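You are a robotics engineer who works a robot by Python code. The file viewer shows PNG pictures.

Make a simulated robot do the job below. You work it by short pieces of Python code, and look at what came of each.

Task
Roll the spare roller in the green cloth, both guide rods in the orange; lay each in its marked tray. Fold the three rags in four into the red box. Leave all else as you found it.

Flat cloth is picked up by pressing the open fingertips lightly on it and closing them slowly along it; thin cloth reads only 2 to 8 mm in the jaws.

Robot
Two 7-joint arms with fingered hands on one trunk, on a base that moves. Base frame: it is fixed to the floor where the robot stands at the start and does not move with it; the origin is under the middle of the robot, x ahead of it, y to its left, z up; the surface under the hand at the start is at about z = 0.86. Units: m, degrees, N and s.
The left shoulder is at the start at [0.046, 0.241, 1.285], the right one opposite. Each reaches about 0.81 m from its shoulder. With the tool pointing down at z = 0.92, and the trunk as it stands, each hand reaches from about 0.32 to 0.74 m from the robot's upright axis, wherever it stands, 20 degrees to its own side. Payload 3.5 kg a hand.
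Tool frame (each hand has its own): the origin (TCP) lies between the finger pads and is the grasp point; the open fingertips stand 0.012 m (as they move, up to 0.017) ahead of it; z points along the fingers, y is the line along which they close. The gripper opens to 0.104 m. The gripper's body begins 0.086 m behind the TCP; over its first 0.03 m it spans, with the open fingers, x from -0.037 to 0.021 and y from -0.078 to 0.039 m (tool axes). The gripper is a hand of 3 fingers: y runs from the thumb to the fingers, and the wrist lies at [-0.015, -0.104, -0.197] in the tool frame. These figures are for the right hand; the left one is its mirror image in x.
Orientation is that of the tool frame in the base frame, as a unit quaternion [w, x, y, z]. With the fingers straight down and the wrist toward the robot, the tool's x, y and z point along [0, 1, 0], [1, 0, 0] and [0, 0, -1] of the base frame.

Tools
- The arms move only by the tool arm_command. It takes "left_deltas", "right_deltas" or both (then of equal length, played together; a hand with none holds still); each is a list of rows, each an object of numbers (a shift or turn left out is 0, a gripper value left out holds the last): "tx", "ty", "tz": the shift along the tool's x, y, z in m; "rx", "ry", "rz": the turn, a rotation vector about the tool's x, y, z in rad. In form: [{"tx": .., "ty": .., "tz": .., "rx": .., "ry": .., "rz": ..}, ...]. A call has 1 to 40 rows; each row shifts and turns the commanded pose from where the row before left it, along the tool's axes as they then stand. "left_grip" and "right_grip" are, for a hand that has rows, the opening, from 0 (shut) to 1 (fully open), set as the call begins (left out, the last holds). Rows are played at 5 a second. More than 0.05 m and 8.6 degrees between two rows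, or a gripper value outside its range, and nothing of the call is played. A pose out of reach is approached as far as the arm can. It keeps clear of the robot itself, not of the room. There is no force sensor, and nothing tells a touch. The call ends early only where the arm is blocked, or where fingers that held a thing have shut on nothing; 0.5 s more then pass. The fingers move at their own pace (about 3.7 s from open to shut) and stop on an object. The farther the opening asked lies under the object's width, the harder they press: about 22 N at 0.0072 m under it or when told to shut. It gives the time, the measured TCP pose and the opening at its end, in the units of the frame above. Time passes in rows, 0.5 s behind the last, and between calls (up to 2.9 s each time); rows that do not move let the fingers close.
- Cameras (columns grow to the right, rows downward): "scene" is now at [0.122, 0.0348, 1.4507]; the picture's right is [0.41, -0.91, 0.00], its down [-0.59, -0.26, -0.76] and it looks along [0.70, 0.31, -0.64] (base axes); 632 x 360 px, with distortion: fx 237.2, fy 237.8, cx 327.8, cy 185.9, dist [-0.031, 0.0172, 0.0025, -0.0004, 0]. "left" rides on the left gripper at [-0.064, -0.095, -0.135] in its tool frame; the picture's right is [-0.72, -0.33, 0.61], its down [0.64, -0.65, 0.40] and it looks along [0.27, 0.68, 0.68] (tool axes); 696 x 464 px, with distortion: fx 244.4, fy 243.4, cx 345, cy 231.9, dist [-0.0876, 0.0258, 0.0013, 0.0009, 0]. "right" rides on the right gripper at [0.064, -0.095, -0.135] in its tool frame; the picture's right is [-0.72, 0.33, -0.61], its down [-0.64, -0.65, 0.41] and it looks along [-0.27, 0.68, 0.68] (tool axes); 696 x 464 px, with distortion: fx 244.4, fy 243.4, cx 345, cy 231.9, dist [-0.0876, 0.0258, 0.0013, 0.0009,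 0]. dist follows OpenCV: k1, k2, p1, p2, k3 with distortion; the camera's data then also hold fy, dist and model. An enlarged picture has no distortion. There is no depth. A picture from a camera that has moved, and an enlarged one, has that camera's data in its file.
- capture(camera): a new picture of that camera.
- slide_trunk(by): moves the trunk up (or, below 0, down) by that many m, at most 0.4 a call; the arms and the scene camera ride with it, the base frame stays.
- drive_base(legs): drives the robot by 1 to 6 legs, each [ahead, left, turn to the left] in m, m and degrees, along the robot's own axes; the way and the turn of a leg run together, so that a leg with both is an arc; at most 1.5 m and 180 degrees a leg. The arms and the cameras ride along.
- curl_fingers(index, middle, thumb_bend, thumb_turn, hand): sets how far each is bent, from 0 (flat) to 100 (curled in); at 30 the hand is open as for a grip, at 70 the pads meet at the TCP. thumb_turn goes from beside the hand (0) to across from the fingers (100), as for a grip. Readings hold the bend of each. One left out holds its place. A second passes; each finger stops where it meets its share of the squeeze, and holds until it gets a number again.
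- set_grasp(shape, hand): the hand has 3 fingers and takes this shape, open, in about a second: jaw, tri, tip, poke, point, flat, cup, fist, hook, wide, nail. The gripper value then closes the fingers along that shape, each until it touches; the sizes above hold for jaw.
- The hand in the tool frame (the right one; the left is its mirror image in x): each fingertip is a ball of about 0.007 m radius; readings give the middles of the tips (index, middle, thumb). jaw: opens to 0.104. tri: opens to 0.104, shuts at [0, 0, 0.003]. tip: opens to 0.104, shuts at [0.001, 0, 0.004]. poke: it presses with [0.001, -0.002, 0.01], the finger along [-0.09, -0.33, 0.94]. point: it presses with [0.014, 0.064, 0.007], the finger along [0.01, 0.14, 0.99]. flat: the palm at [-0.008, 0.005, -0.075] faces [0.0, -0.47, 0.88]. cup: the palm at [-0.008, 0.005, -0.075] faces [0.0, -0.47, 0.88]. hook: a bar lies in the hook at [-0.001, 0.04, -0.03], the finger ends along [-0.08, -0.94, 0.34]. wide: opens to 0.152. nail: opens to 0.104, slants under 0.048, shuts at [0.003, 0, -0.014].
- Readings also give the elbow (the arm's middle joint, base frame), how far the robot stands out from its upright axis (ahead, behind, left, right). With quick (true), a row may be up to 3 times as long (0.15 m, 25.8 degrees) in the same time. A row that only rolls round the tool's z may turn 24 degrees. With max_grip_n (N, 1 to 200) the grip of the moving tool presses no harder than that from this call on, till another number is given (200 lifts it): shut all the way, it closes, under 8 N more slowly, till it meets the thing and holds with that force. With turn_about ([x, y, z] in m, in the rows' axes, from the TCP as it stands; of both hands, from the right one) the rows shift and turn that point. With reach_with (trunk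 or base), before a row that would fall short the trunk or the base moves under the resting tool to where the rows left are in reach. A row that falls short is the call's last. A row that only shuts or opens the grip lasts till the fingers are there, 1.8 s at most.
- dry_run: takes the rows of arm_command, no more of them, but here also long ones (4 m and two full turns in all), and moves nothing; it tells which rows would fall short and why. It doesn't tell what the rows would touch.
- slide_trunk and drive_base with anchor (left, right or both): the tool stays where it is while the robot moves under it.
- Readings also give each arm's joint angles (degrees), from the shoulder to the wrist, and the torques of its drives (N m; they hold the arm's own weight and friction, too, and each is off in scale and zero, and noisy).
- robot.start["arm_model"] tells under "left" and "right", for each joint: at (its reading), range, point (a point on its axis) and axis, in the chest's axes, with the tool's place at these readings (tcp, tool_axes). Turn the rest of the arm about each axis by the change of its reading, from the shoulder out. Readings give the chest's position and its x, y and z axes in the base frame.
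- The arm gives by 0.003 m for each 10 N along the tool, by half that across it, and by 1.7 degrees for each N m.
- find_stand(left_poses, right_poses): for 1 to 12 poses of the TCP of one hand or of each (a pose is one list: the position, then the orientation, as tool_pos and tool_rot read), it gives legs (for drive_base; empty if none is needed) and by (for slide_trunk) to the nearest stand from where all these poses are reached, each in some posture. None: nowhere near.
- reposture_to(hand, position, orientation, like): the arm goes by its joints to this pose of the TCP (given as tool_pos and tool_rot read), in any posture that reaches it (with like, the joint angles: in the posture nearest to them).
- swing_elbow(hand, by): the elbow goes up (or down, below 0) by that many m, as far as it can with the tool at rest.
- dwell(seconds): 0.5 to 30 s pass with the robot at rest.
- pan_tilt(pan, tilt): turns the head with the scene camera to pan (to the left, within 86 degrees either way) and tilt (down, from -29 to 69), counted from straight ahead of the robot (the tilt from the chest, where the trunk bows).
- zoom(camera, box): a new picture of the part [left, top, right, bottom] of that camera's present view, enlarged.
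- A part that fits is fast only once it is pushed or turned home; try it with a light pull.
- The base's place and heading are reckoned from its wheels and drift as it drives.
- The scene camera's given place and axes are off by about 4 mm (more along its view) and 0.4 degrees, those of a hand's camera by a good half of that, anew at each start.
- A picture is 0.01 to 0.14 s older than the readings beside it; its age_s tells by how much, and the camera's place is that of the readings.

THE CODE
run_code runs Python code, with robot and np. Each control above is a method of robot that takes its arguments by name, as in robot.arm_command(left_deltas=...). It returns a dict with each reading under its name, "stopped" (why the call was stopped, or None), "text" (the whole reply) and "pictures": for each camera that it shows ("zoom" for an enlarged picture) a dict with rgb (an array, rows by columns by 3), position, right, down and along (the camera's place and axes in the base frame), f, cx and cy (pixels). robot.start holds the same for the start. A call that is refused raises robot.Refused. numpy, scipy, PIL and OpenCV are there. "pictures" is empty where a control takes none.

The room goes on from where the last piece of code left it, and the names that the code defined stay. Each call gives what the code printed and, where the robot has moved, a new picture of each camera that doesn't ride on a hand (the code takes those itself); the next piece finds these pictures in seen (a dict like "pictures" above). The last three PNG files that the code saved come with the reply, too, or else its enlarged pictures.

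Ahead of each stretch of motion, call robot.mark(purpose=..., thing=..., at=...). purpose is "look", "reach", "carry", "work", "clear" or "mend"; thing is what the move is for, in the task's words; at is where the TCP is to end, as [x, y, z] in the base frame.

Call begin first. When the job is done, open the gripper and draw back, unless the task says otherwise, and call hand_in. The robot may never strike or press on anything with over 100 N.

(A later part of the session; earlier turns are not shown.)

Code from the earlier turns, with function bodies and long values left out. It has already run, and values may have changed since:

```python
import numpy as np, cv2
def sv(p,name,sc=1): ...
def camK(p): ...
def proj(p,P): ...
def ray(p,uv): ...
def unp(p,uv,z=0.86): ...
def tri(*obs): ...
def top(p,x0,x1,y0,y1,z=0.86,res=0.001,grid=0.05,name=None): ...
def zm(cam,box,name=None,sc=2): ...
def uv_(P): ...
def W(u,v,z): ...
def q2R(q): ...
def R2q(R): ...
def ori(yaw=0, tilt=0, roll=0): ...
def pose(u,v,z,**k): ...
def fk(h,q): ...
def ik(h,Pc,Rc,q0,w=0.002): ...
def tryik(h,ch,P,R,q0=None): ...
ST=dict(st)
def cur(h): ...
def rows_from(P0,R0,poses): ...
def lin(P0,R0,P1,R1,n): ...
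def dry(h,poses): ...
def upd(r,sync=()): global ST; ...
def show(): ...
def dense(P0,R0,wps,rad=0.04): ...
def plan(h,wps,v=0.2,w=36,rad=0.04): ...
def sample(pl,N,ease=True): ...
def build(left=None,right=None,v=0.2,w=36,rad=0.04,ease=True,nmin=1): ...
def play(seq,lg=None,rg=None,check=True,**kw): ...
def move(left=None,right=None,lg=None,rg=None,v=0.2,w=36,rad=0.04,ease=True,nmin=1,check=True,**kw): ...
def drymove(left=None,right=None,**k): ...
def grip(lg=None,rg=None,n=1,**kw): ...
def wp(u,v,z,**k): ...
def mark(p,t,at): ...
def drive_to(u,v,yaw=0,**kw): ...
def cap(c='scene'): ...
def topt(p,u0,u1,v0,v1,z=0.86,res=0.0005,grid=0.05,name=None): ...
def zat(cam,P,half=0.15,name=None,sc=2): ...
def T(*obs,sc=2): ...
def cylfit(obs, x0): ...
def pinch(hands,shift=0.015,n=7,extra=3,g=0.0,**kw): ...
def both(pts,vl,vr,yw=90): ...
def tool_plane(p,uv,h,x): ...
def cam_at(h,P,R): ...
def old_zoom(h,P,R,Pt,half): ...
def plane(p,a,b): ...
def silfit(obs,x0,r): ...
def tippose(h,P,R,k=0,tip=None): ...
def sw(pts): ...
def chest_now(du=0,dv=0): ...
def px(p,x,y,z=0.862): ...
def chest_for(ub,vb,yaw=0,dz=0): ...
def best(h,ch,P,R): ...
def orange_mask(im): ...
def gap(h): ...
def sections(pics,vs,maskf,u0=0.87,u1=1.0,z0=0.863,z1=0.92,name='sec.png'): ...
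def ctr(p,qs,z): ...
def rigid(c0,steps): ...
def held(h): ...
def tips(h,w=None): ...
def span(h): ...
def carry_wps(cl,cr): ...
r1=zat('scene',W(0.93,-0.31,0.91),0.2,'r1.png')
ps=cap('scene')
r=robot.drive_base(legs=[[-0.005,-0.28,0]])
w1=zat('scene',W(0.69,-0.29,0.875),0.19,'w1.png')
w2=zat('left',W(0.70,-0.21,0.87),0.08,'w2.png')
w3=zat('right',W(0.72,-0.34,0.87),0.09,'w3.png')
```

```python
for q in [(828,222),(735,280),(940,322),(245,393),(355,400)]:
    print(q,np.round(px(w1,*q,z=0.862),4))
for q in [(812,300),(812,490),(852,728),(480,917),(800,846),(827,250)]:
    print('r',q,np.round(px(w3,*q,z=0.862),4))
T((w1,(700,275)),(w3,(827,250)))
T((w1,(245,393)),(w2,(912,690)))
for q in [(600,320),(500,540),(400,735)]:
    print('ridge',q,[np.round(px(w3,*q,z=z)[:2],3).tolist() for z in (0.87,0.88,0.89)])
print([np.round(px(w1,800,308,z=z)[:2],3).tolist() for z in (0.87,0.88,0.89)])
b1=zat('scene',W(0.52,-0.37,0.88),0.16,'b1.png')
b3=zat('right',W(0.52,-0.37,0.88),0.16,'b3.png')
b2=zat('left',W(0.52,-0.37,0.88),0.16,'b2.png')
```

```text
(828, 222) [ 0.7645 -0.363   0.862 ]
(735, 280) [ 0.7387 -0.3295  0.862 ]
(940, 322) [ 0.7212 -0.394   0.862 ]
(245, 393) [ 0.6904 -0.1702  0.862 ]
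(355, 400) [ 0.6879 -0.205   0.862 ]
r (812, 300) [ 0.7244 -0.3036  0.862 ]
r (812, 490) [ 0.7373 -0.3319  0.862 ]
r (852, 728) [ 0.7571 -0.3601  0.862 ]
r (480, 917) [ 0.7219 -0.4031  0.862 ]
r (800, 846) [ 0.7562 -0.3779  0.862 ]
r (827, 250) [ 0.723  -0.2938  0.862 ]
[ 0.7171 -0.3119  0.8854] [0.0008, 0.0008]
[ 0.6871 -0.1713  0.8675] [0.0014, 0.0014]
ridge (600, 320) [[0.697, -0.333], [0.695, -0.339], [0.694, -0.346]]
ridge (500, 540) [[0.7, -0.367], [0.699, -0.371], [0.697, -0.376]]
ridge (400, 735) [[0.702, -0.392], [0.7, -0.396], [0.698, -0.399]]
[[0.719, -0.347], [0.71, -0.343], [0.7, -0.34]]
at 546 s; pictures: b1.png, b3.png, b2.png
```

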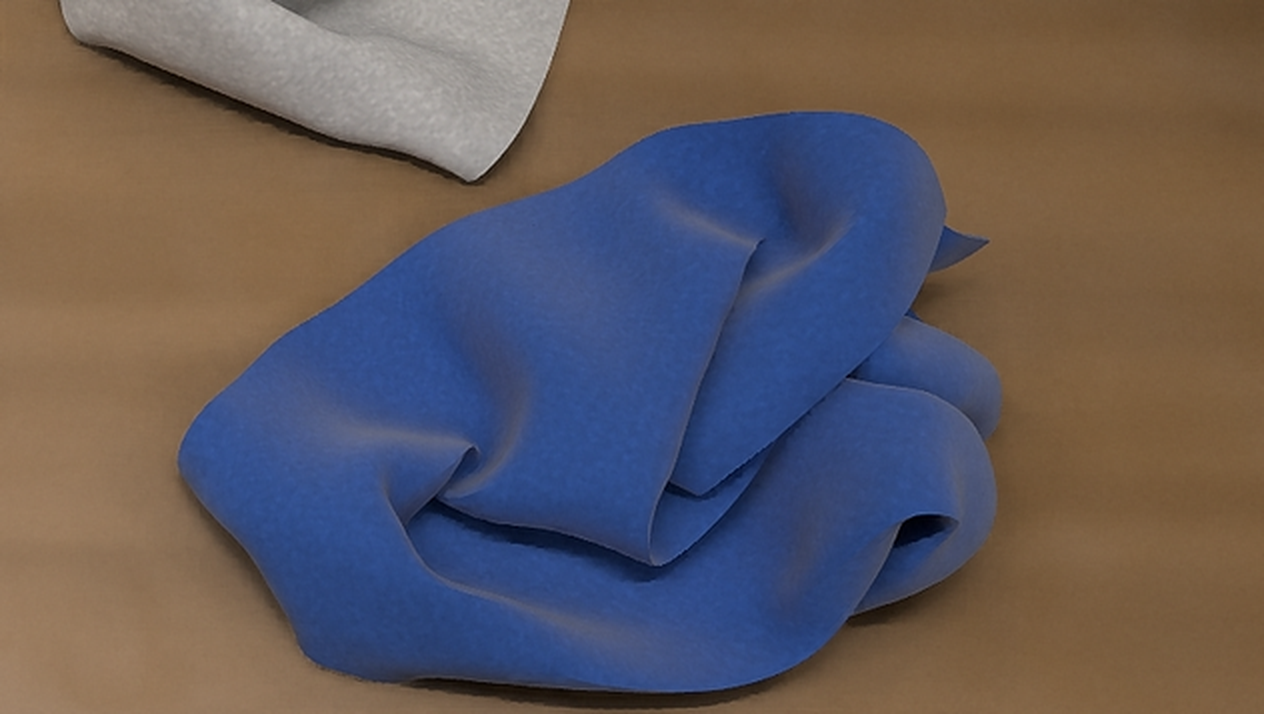

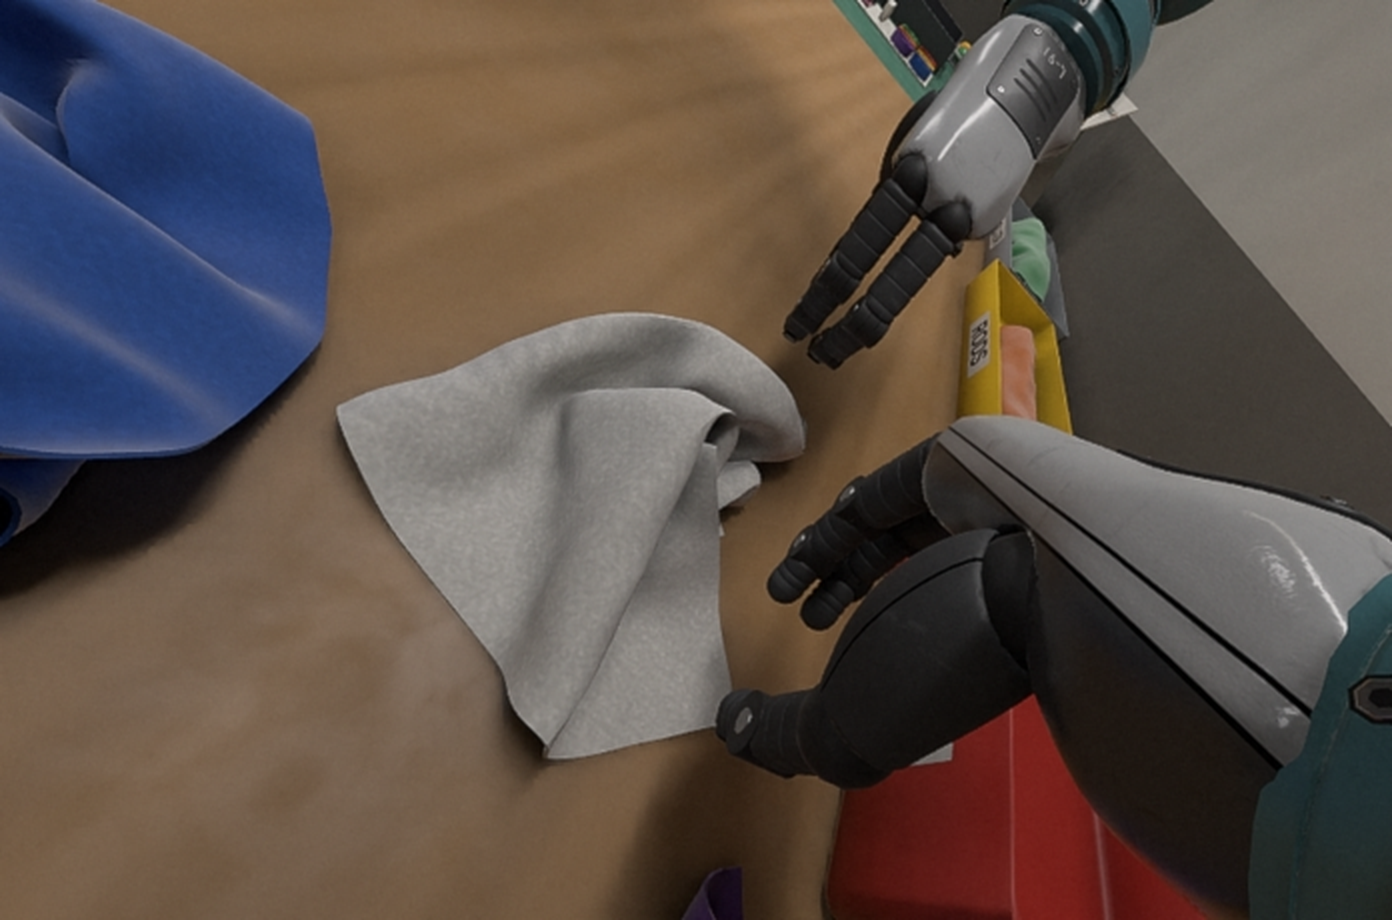

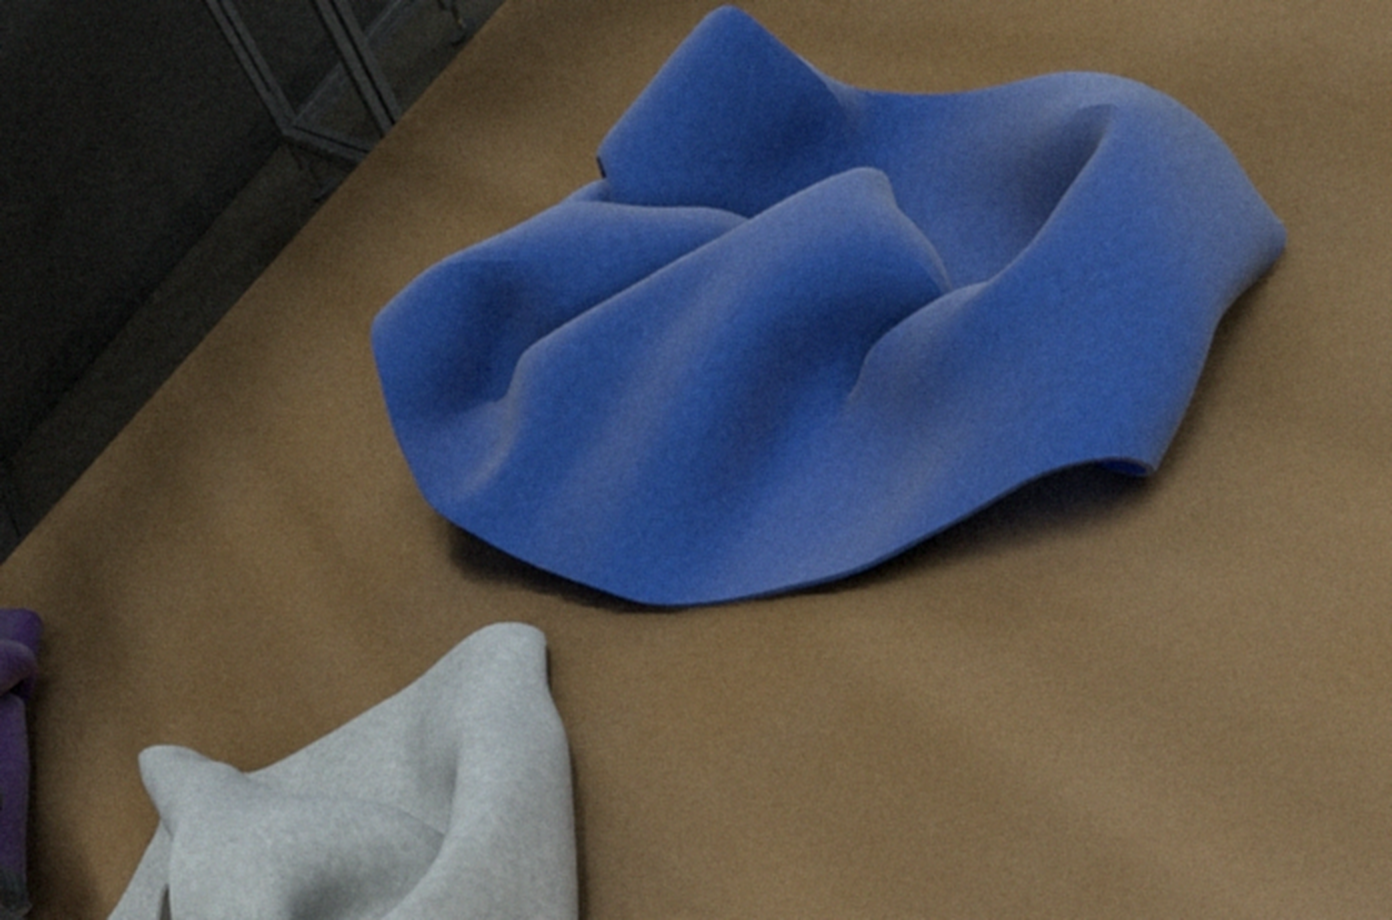

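```python
mark('reach','white rag',W(0.741,-0.361,0.87))
move(right=[wp(0.741,-0.361,0.90,yaw=88,roll=-3),wp(0.741,-0.361,0.8696,yaw=88,roll=-3,tilt=1.5)],rg=0.30,v=0.07,rad=0.005)
print(gap('right'),np.round(tips('right'),4))
pinch(['right'],0.0,n=6,extra=2)
print(gap('right'),held('right'))
w3=zat('right',W(0.735,-0.36,0.87),0.06,'w3.png'); w1=zat('scene',W(0.72,-0.34,0.875),0.1,'w1.png')
```

```text
-0.0034999999999999476 [[ 0.7359 -0.3379  0.8696]
 [ 0.7535 -0.3386  0.8703]
 [ 0.7403 -0.3844  0.869 ]]
-0.0029000000000000137 (0.0079, 0.0059, 0.0004)
at 551 s; pictures: scene, w3.png, w1.png
```

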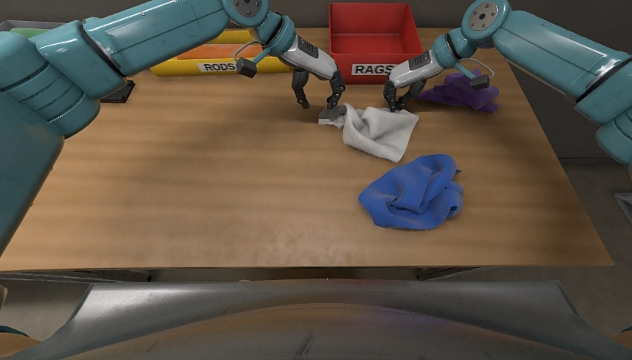

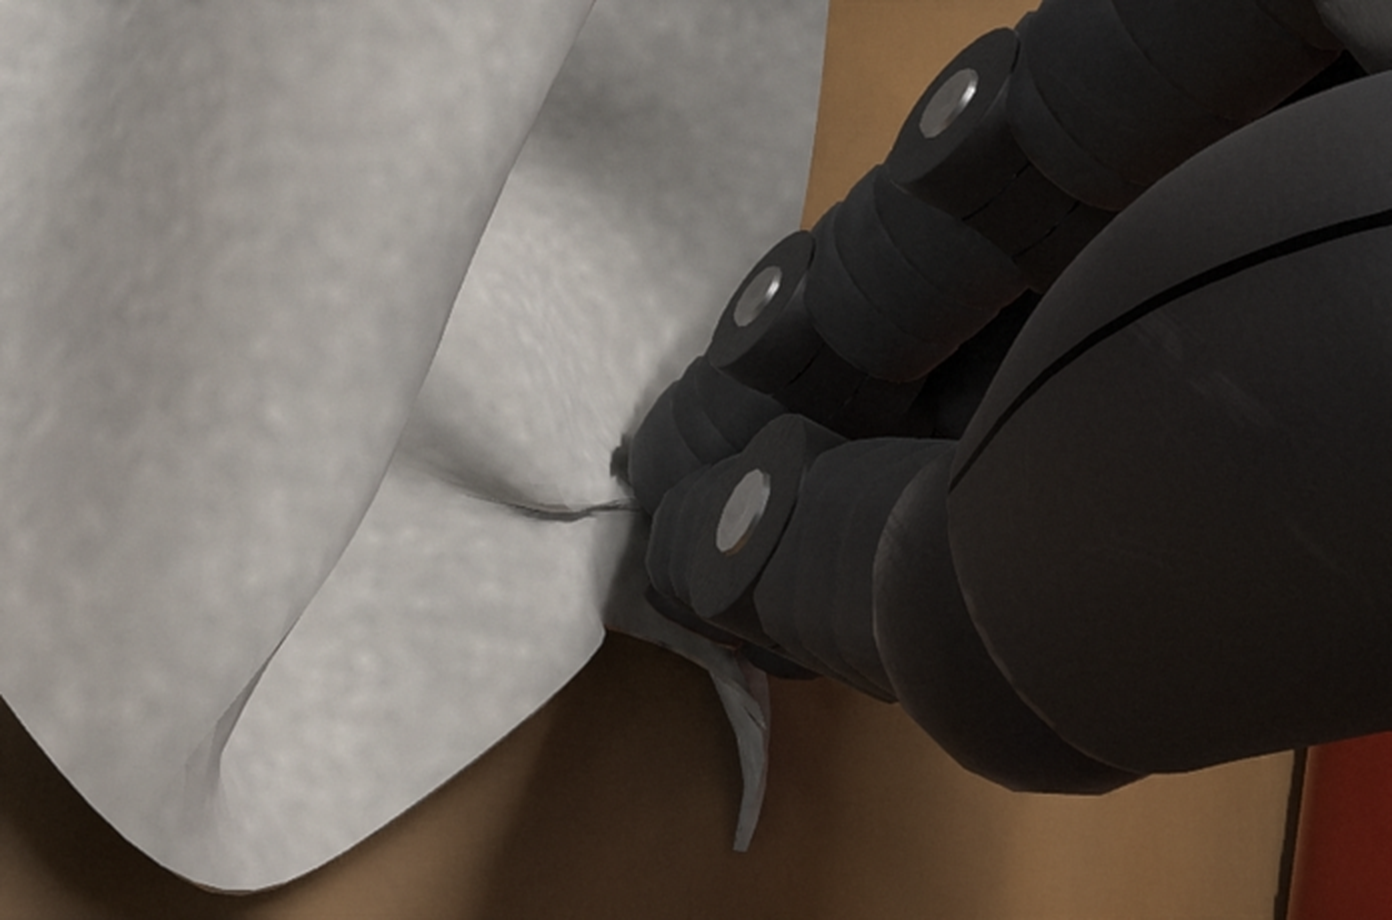

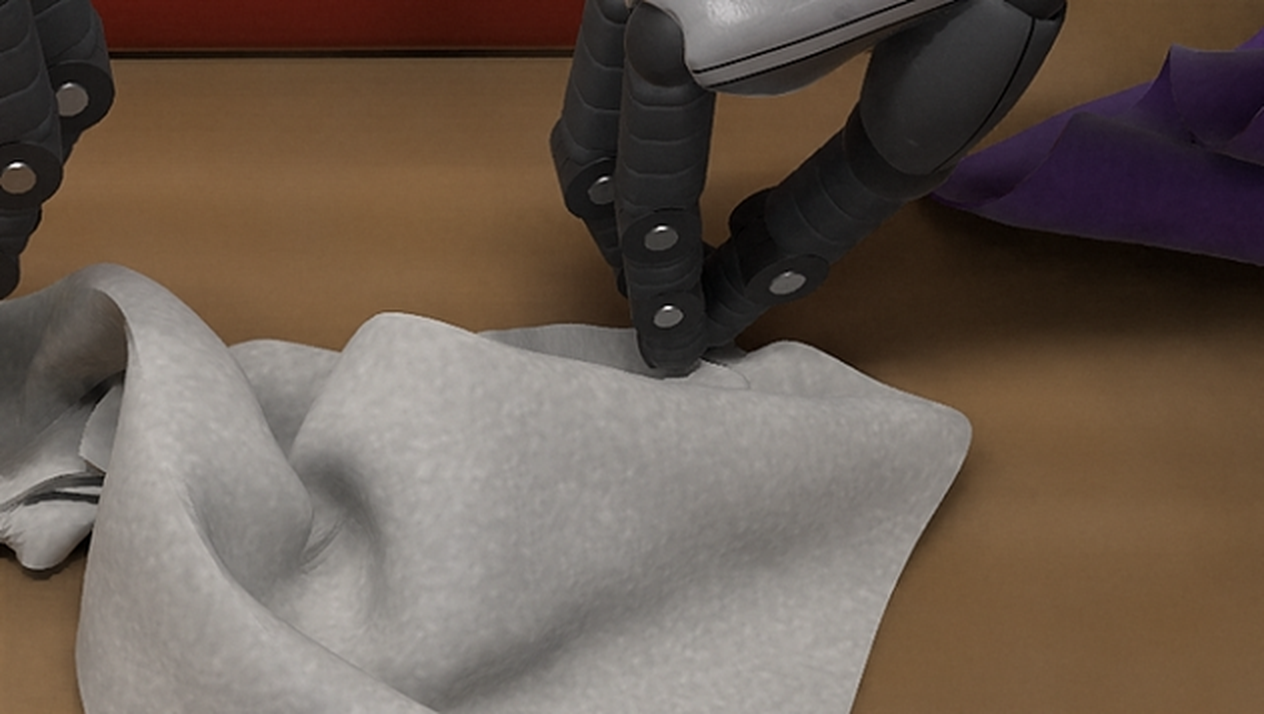

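```python
mark('carry','white rag',W(0.70,-0.22,1.2))
move(right=[wp(0.741,-0.358,0.90,yaw=88,roll=-3),wp(0.735,-0.35,0.955,yaw=85,roll=-6)],left=[wp(0.66,-0.14,0.95,yaw=-85),wp(0.62,-0.08,0.97,yaw=-85)],v=0.1)
print(held('right'))
w3=zat('right',W(0.735,-0.35,0.94),0.07,'w3.png'); w1=zat('scene',W(0.69,-0.30,0.90),0.18,'w1.png')
```

```text
(0.012, 0.0079, 0.0053)
at 553 s; pictures: scene, w3.png, w1.png
```

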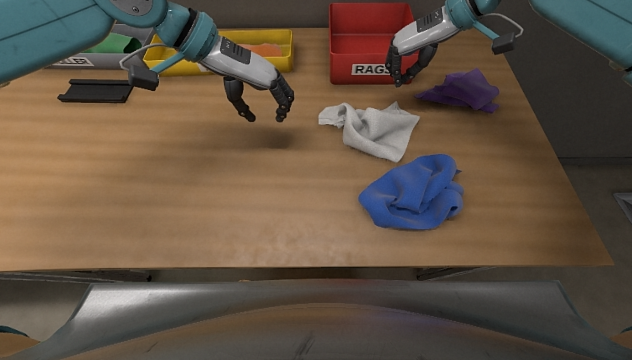

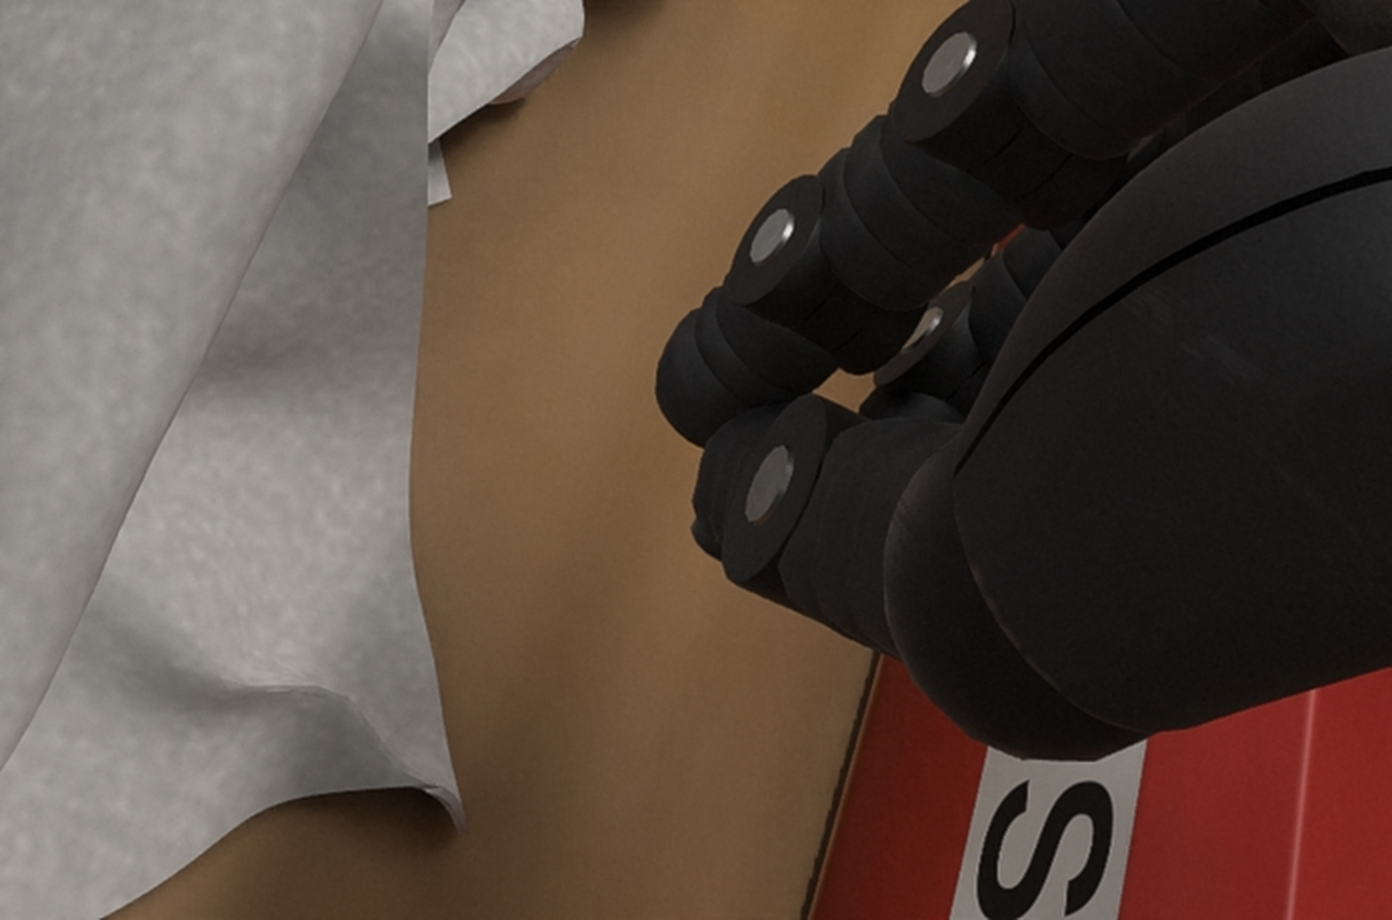

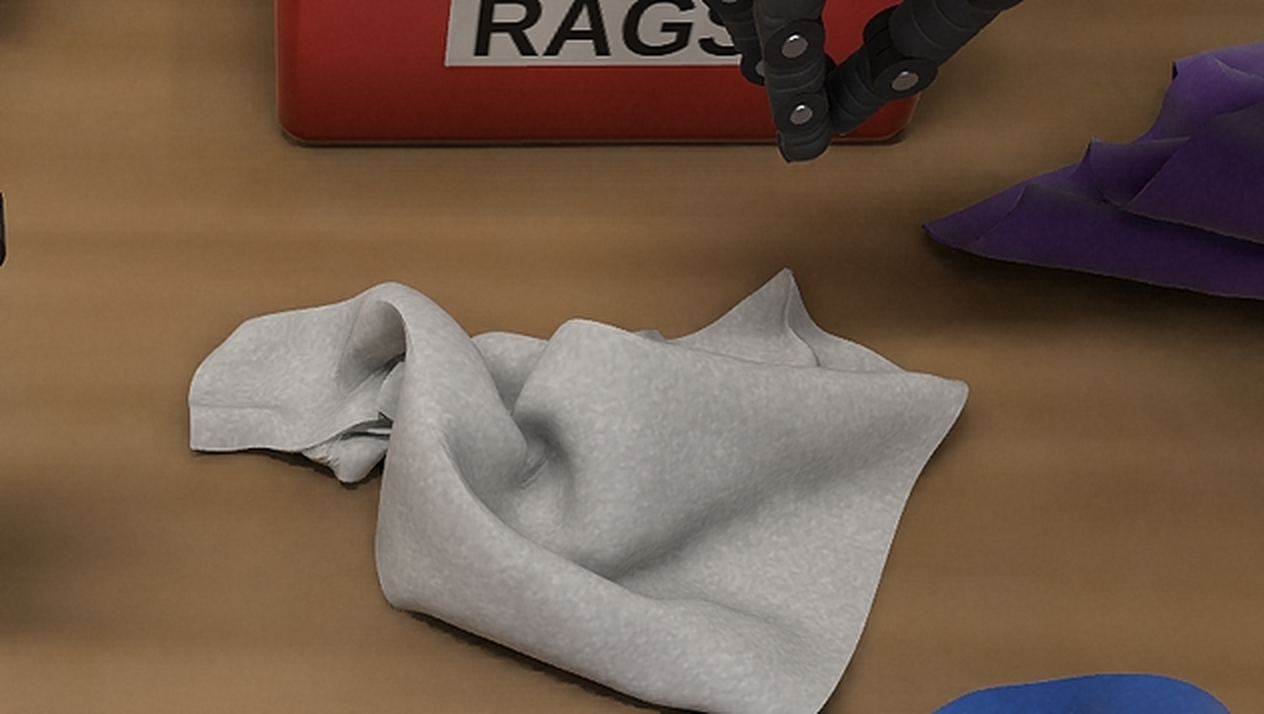

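```python
for q in [(425,330),(412,540),(462,820),(270,805),(105,915),(320,690)]:
    print('r',q,np.round(px(w3,*q,z=0.862),4))
mark('mend','white rag',W(0.733,-0.36,0.87))
grip(rg=0.2,n=1)
move(right=[wp(0.733,-0.358,0.90,yaw=88,roll=-3),wp(0.733,-0.358,0.885,yaw=88,roll=-3,tilt=0.3),wp(0.733,-0.358,0.870,yaw=88,roll=-3,tilt=0.3)],rg=0.44,v=0.07,rad=0.005,nmin=6)
print(gap('right'),np.round(tips('right'),4),ST['right_fingertips'])
w2=zat('right',W(0.735,-0.36,0.87),0.06,'w2.png')
move(right=[wp(0.733,-0.353,0.870,yaw=88,roll=-3,tilt=0.3)],rg=0.22,nmin=4,v=0.02)
print(gap('right'),np.round(tips('right'),4),ST['right_fingertips'])
w3=zat('right',W(0.735,-0.36,0.87),0.06,'w3.png'); w1=zat('scene',W(0.72,-0.34,0.875),0.1,'w1.png')
```

```text
r (425, 330) [ 0.7294 -0.3144  0.862 ]
r (412, 540) [ 0.7422 -0.3417  0.862 ]
r (462, 820) [ 0.7665 -0.37    0.862 ]
r (270, 805) [ 0.7408 -0.3798  0.862 ]
r (105, 915) [ 0.7286 -0.3984  0.862 ]
r (320, 690) [ 0.7399 -0.3651  0.862 ]
-0.0023999999999999577 [[ 0.7292 -0.3274  0.8681]
 [ 0.745  -0.3283  0.87  ]
 [ 0.7315 -0.3883  0.8694]] [[0.0051, 0.0301, 0.0043], [-0.0109, 0.0298, 0.0032], [0.0002, -0.0307, 0.0028]]
-0.0015000000000000568 [[ 0.728  -0.342   0.8682]
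 [ 0.7442 -0.3397  0.8696]
 [ 0.7312 -0.3621  0.8696]] [[0.0055, 0.011, 0.0031], [-0.0106, 0.0139, 0.0025], [0.0014, -0.009, 0.0018]]
at 559 s; pictures: scene, w2.png, w3.png, w1.png
```

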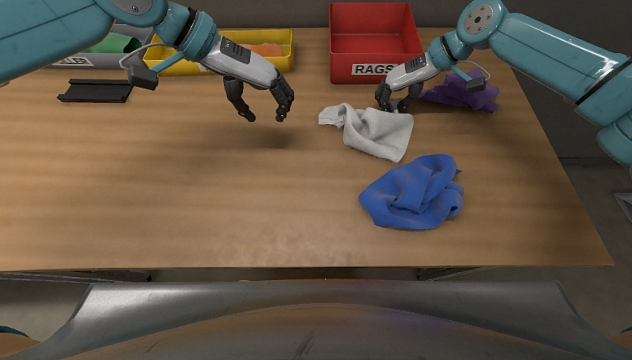

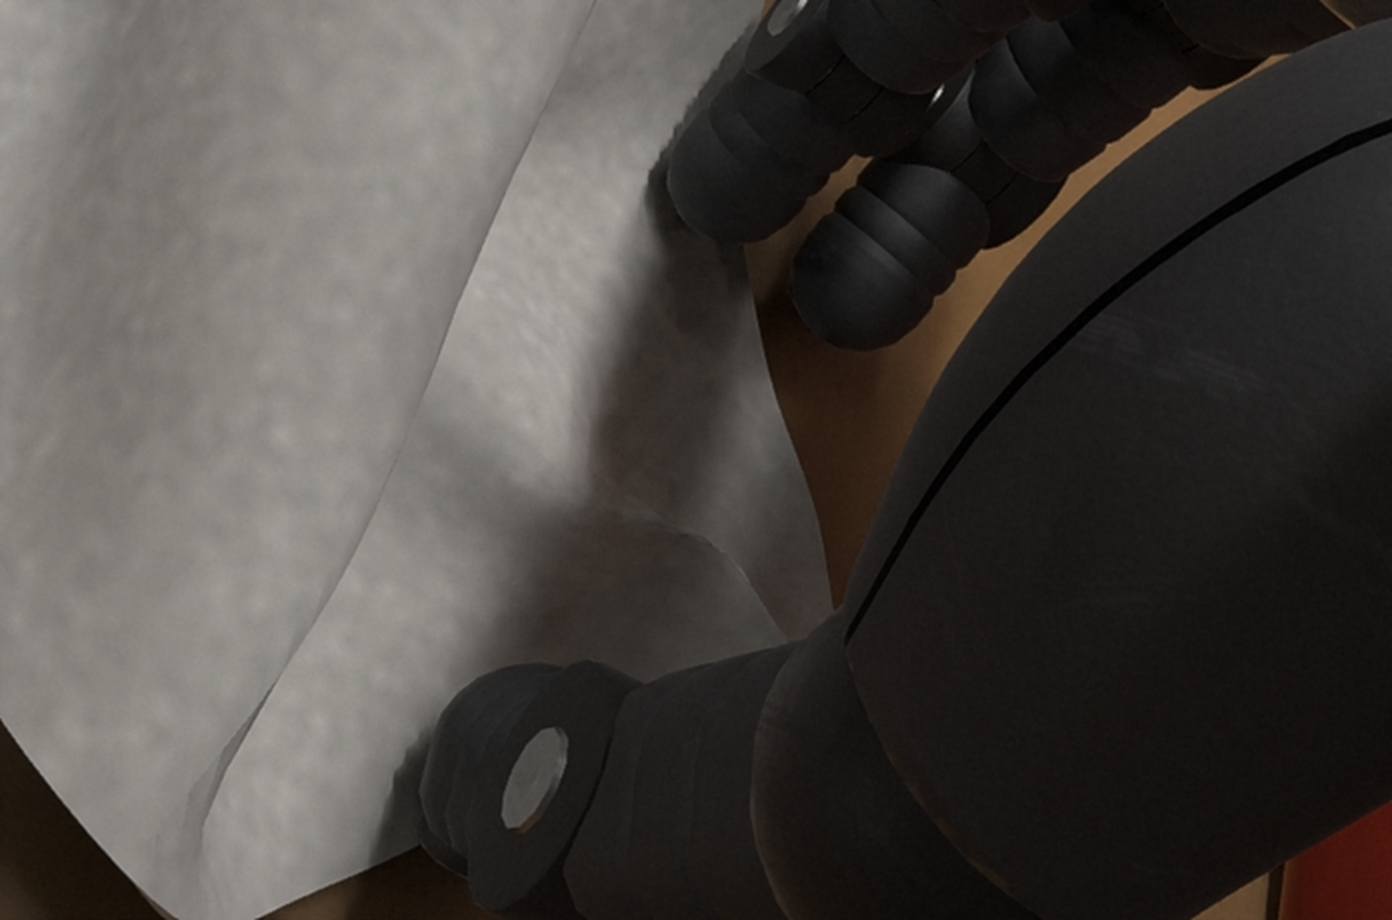

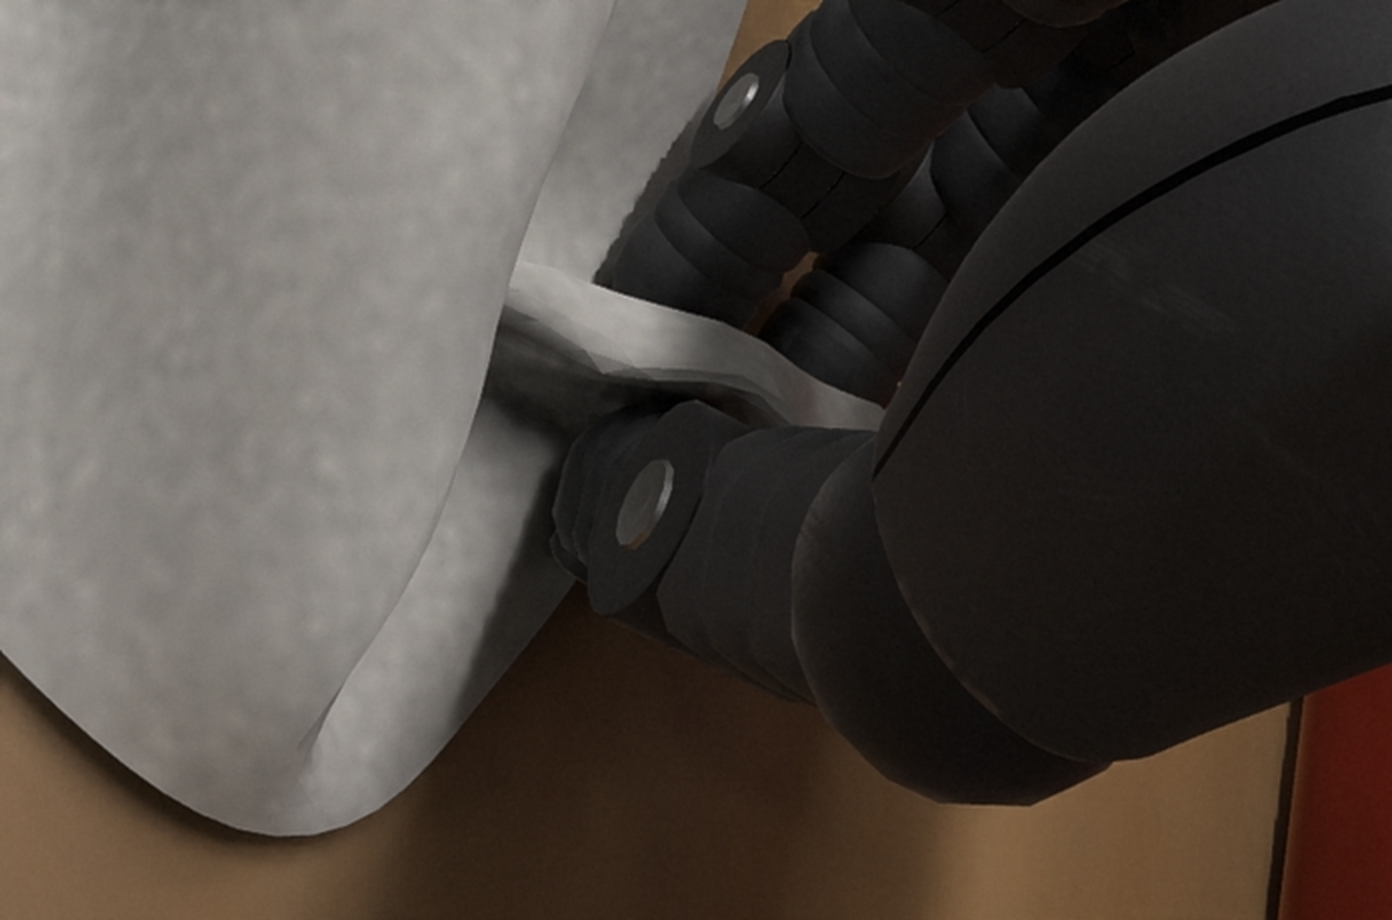

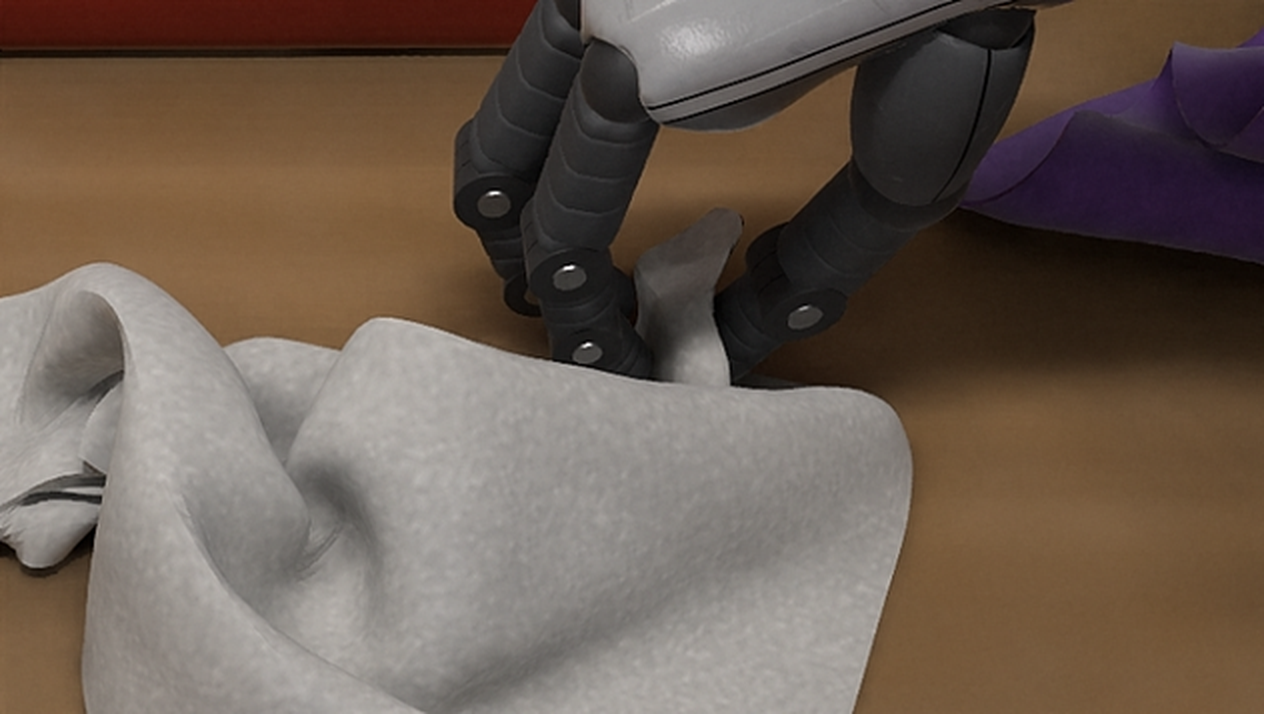

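```python
grip(rg=0,n=2); print(held('right'))
mark('carry','white rag',W(0.68,-0.21,1.22))
move(right=[wp(0.733,-0.35,0.90,yaw=88,roll=-3),wp(0.725,-0.335,0.96,yaw=85,roll=-6)],v=0.1)
w3=zat('right',W(0.725,-0.335,0.95),0.07,'w3.png')
rgb=w3['rgb'].astype(float); print(held('right'))
ps=cap('scene'); w1=zat('scene',W(0.69,-0.30,0.92),0.18,'w1.png')
```

```text
(0.0161, 0.0152, 0.0146)
(0.0157, 0.0148, 0.0125)
at 561 s; pictures: scene, w3.png, w1.png
```

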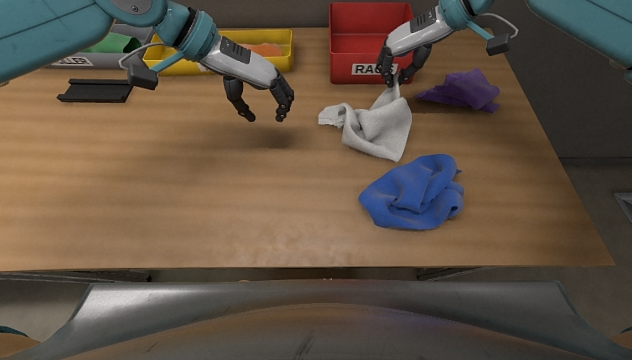

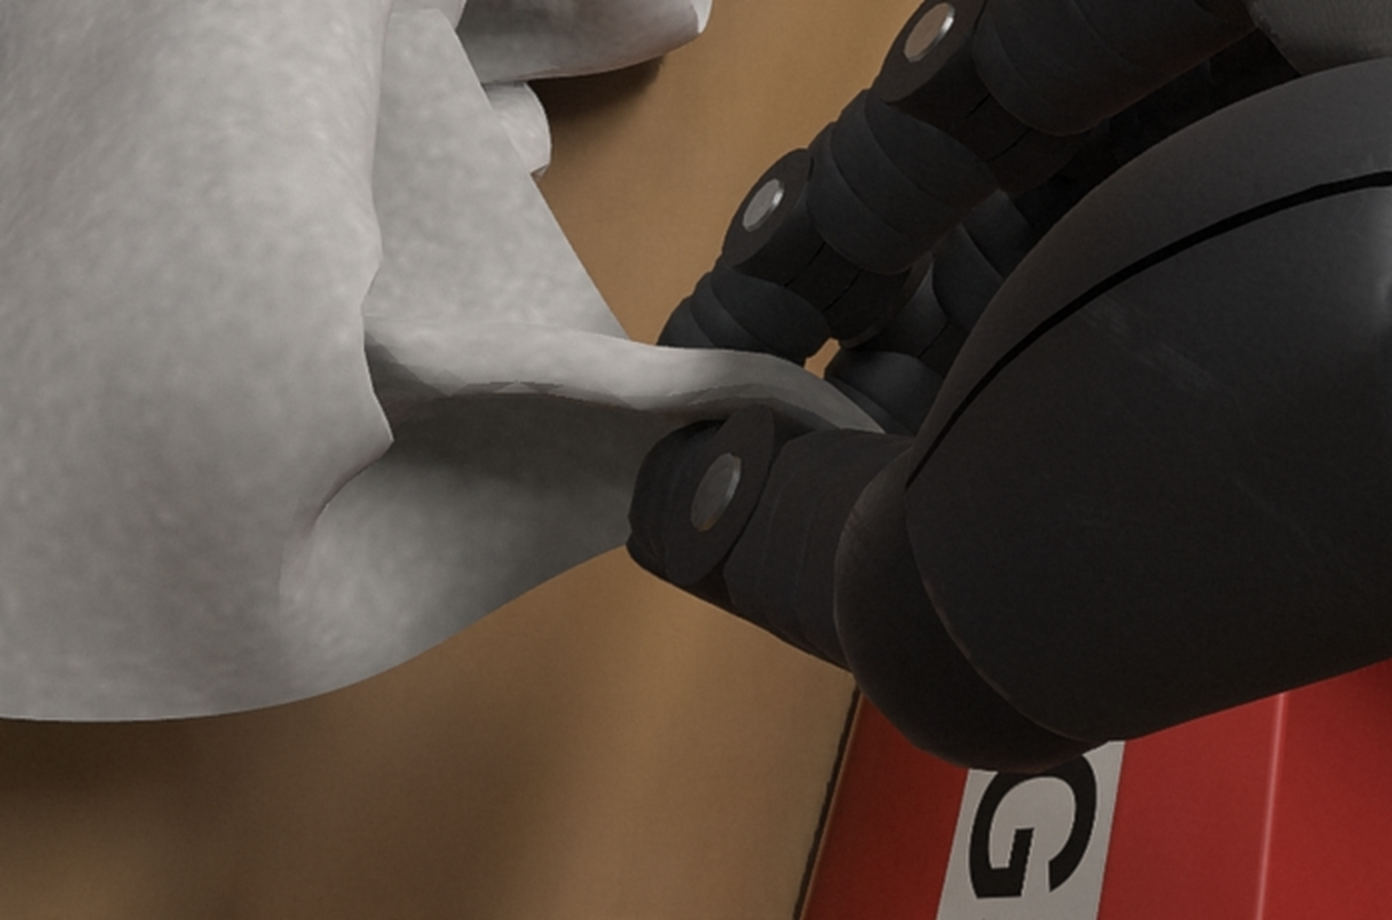

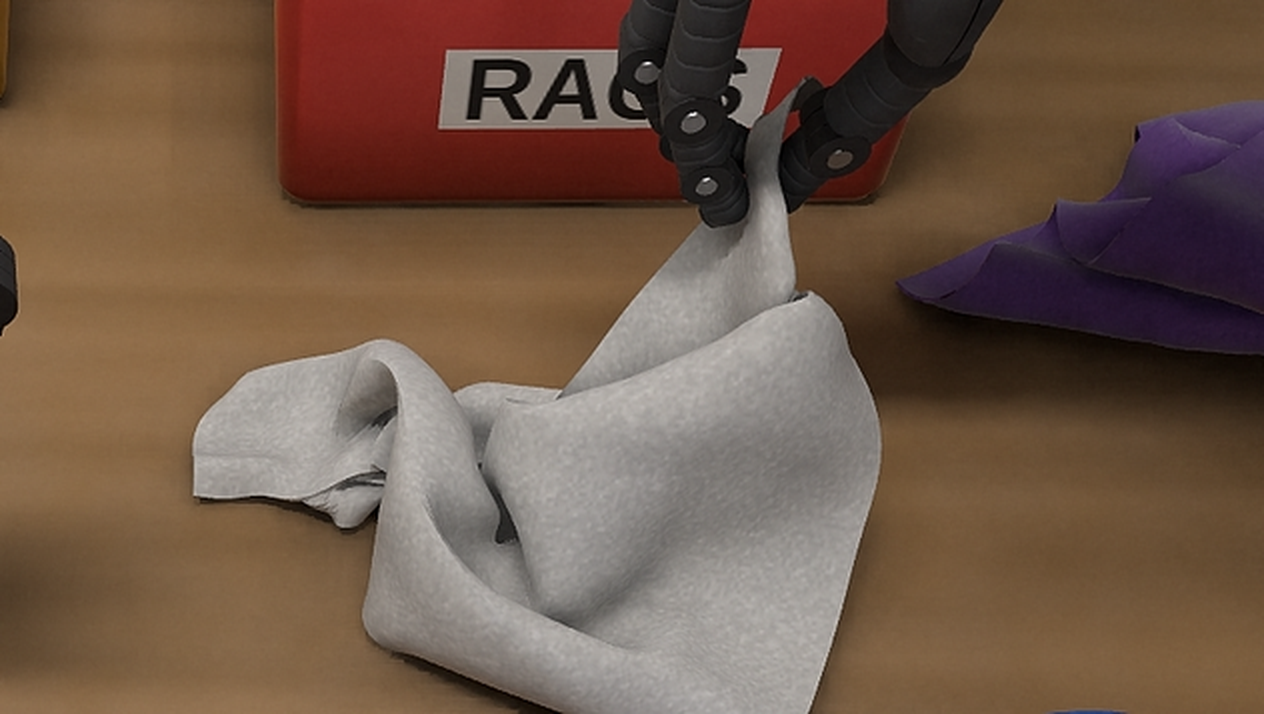

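```python
move(right=[wp(0.71,-0.29,1.08,yaw=80,roll=-15),wp(0.68,-0.22,1.20,yaw=75,roll=-28),wp(0.67,-0.19,1.25,yaw=72,roll=-32)],left=[wp(0.60,-0.04,0.985,yaw=-85),wp(0.59,0.0,1.0,yaw=-82,tilt=10),wp(0.59,0.01,1.0,yaw=-80,tilt=15)],v=0.2)
upd(robot.pan_tilt(pan=0,tilt=32)); show(); print(held('right'))
w1=zat('scene',W(0.67,-0.19,1.03),0.36,'w1.png')
w2=zat('left',W(0.67,-0.19,0.98),0.2,'w2.png')
```

```text
left uvz [0.5907 0.0104 0.9997] cmd-meas [-0.0007 -0.0004  0.0003] dang 0.4 open 0.0357 jaw q [79, 72, -67, 116, 122, -57, -48] elb [0.35 0.33 1.14]
right uvz [ 0.6696 -0.1901  1.2498] cmd-meas [0.0004 0.0001 0.0002] dang 0.2 open 0.0046 jaw q [127, 20, -74, 95, 86, -77, -1] elb [ 0.5  -0.51  1.31]
base [ 0.1713 -0.1945] -8.3 chest z 1.1713 t 565.1
(0.0157, 0.0148, 0.0125)
at 566 s; pictures: scene, w1.png, w2.png
```

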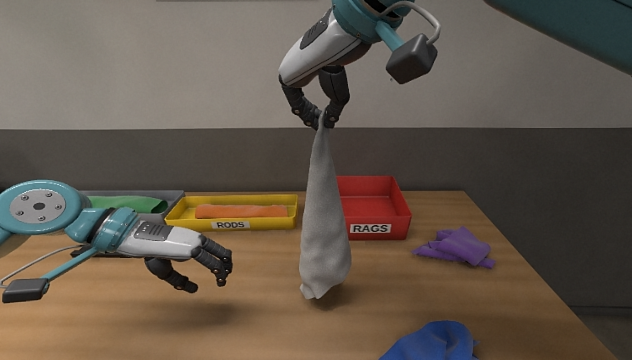

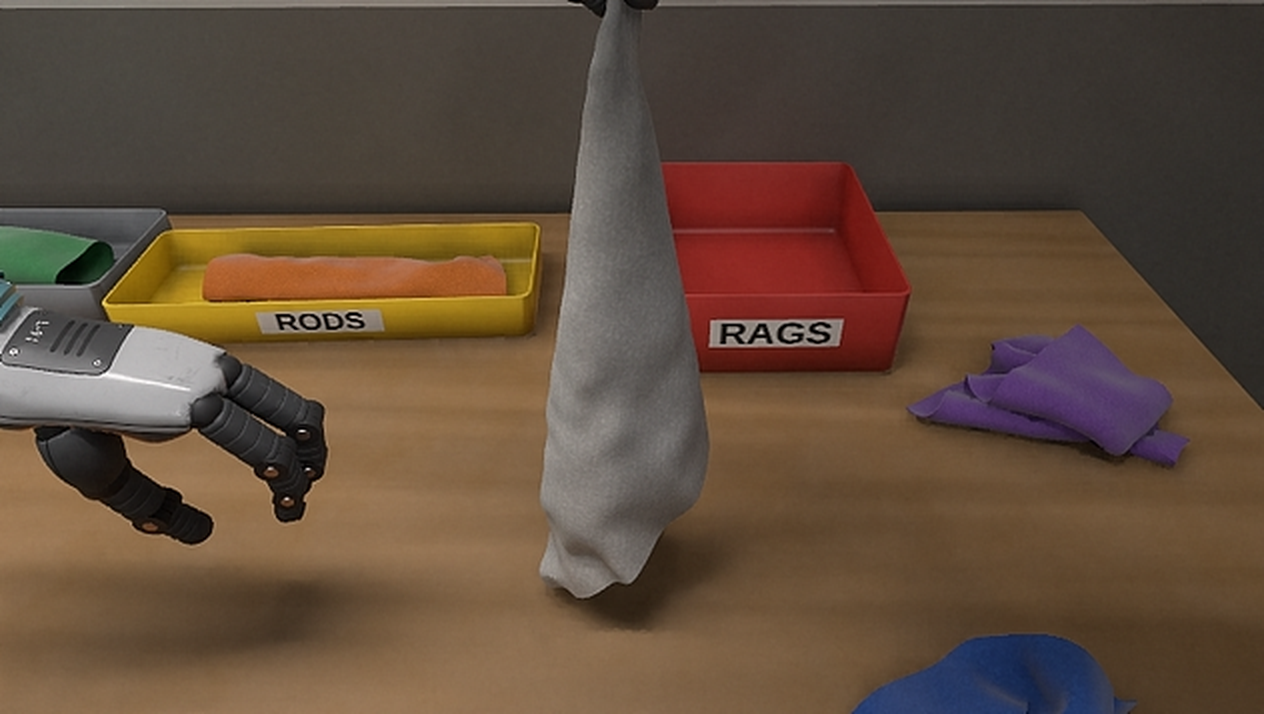

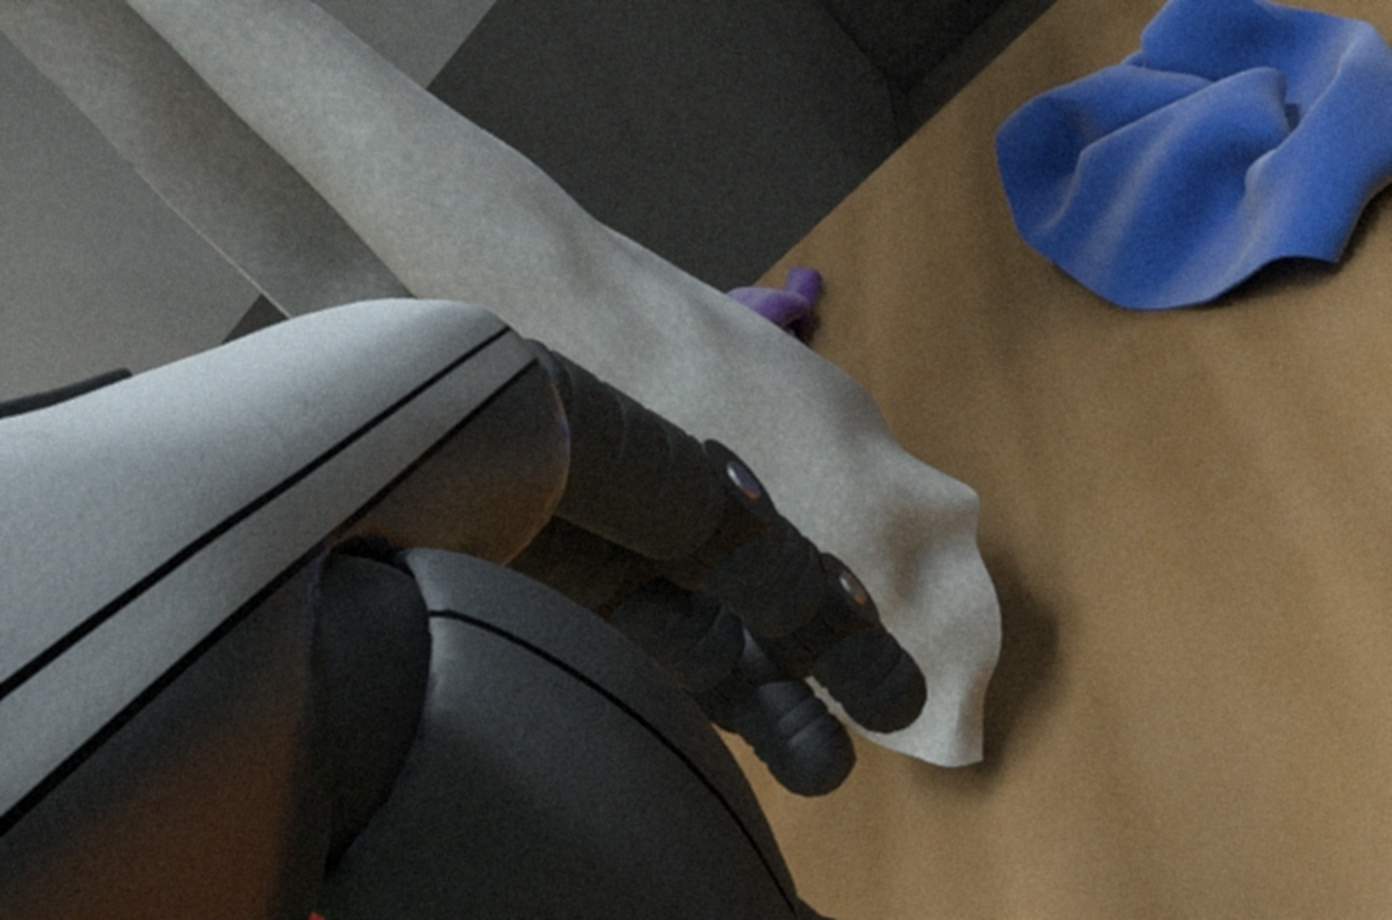

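```python
pl=cap('left'); sv(pl,'l.png',1.8)
w3=zat('right',W(0.67,-0.19,1.0),0.13,'w3.png')
w1=zat('scene',W(0.67,-0.19,0.95),0.14,'w1.png')
print(np.round(uv_(pl['position']),3),np.round(uv_(w3['position']),3),np.round(uv_(w1['position']),3))
```

```text
[0.506 0.124 1.105] [ 0.52  -0.242  1.331] [ 0.342 -0.195  1.346]
at 570 s; pictures: l.png, w3.png, w1.png
```

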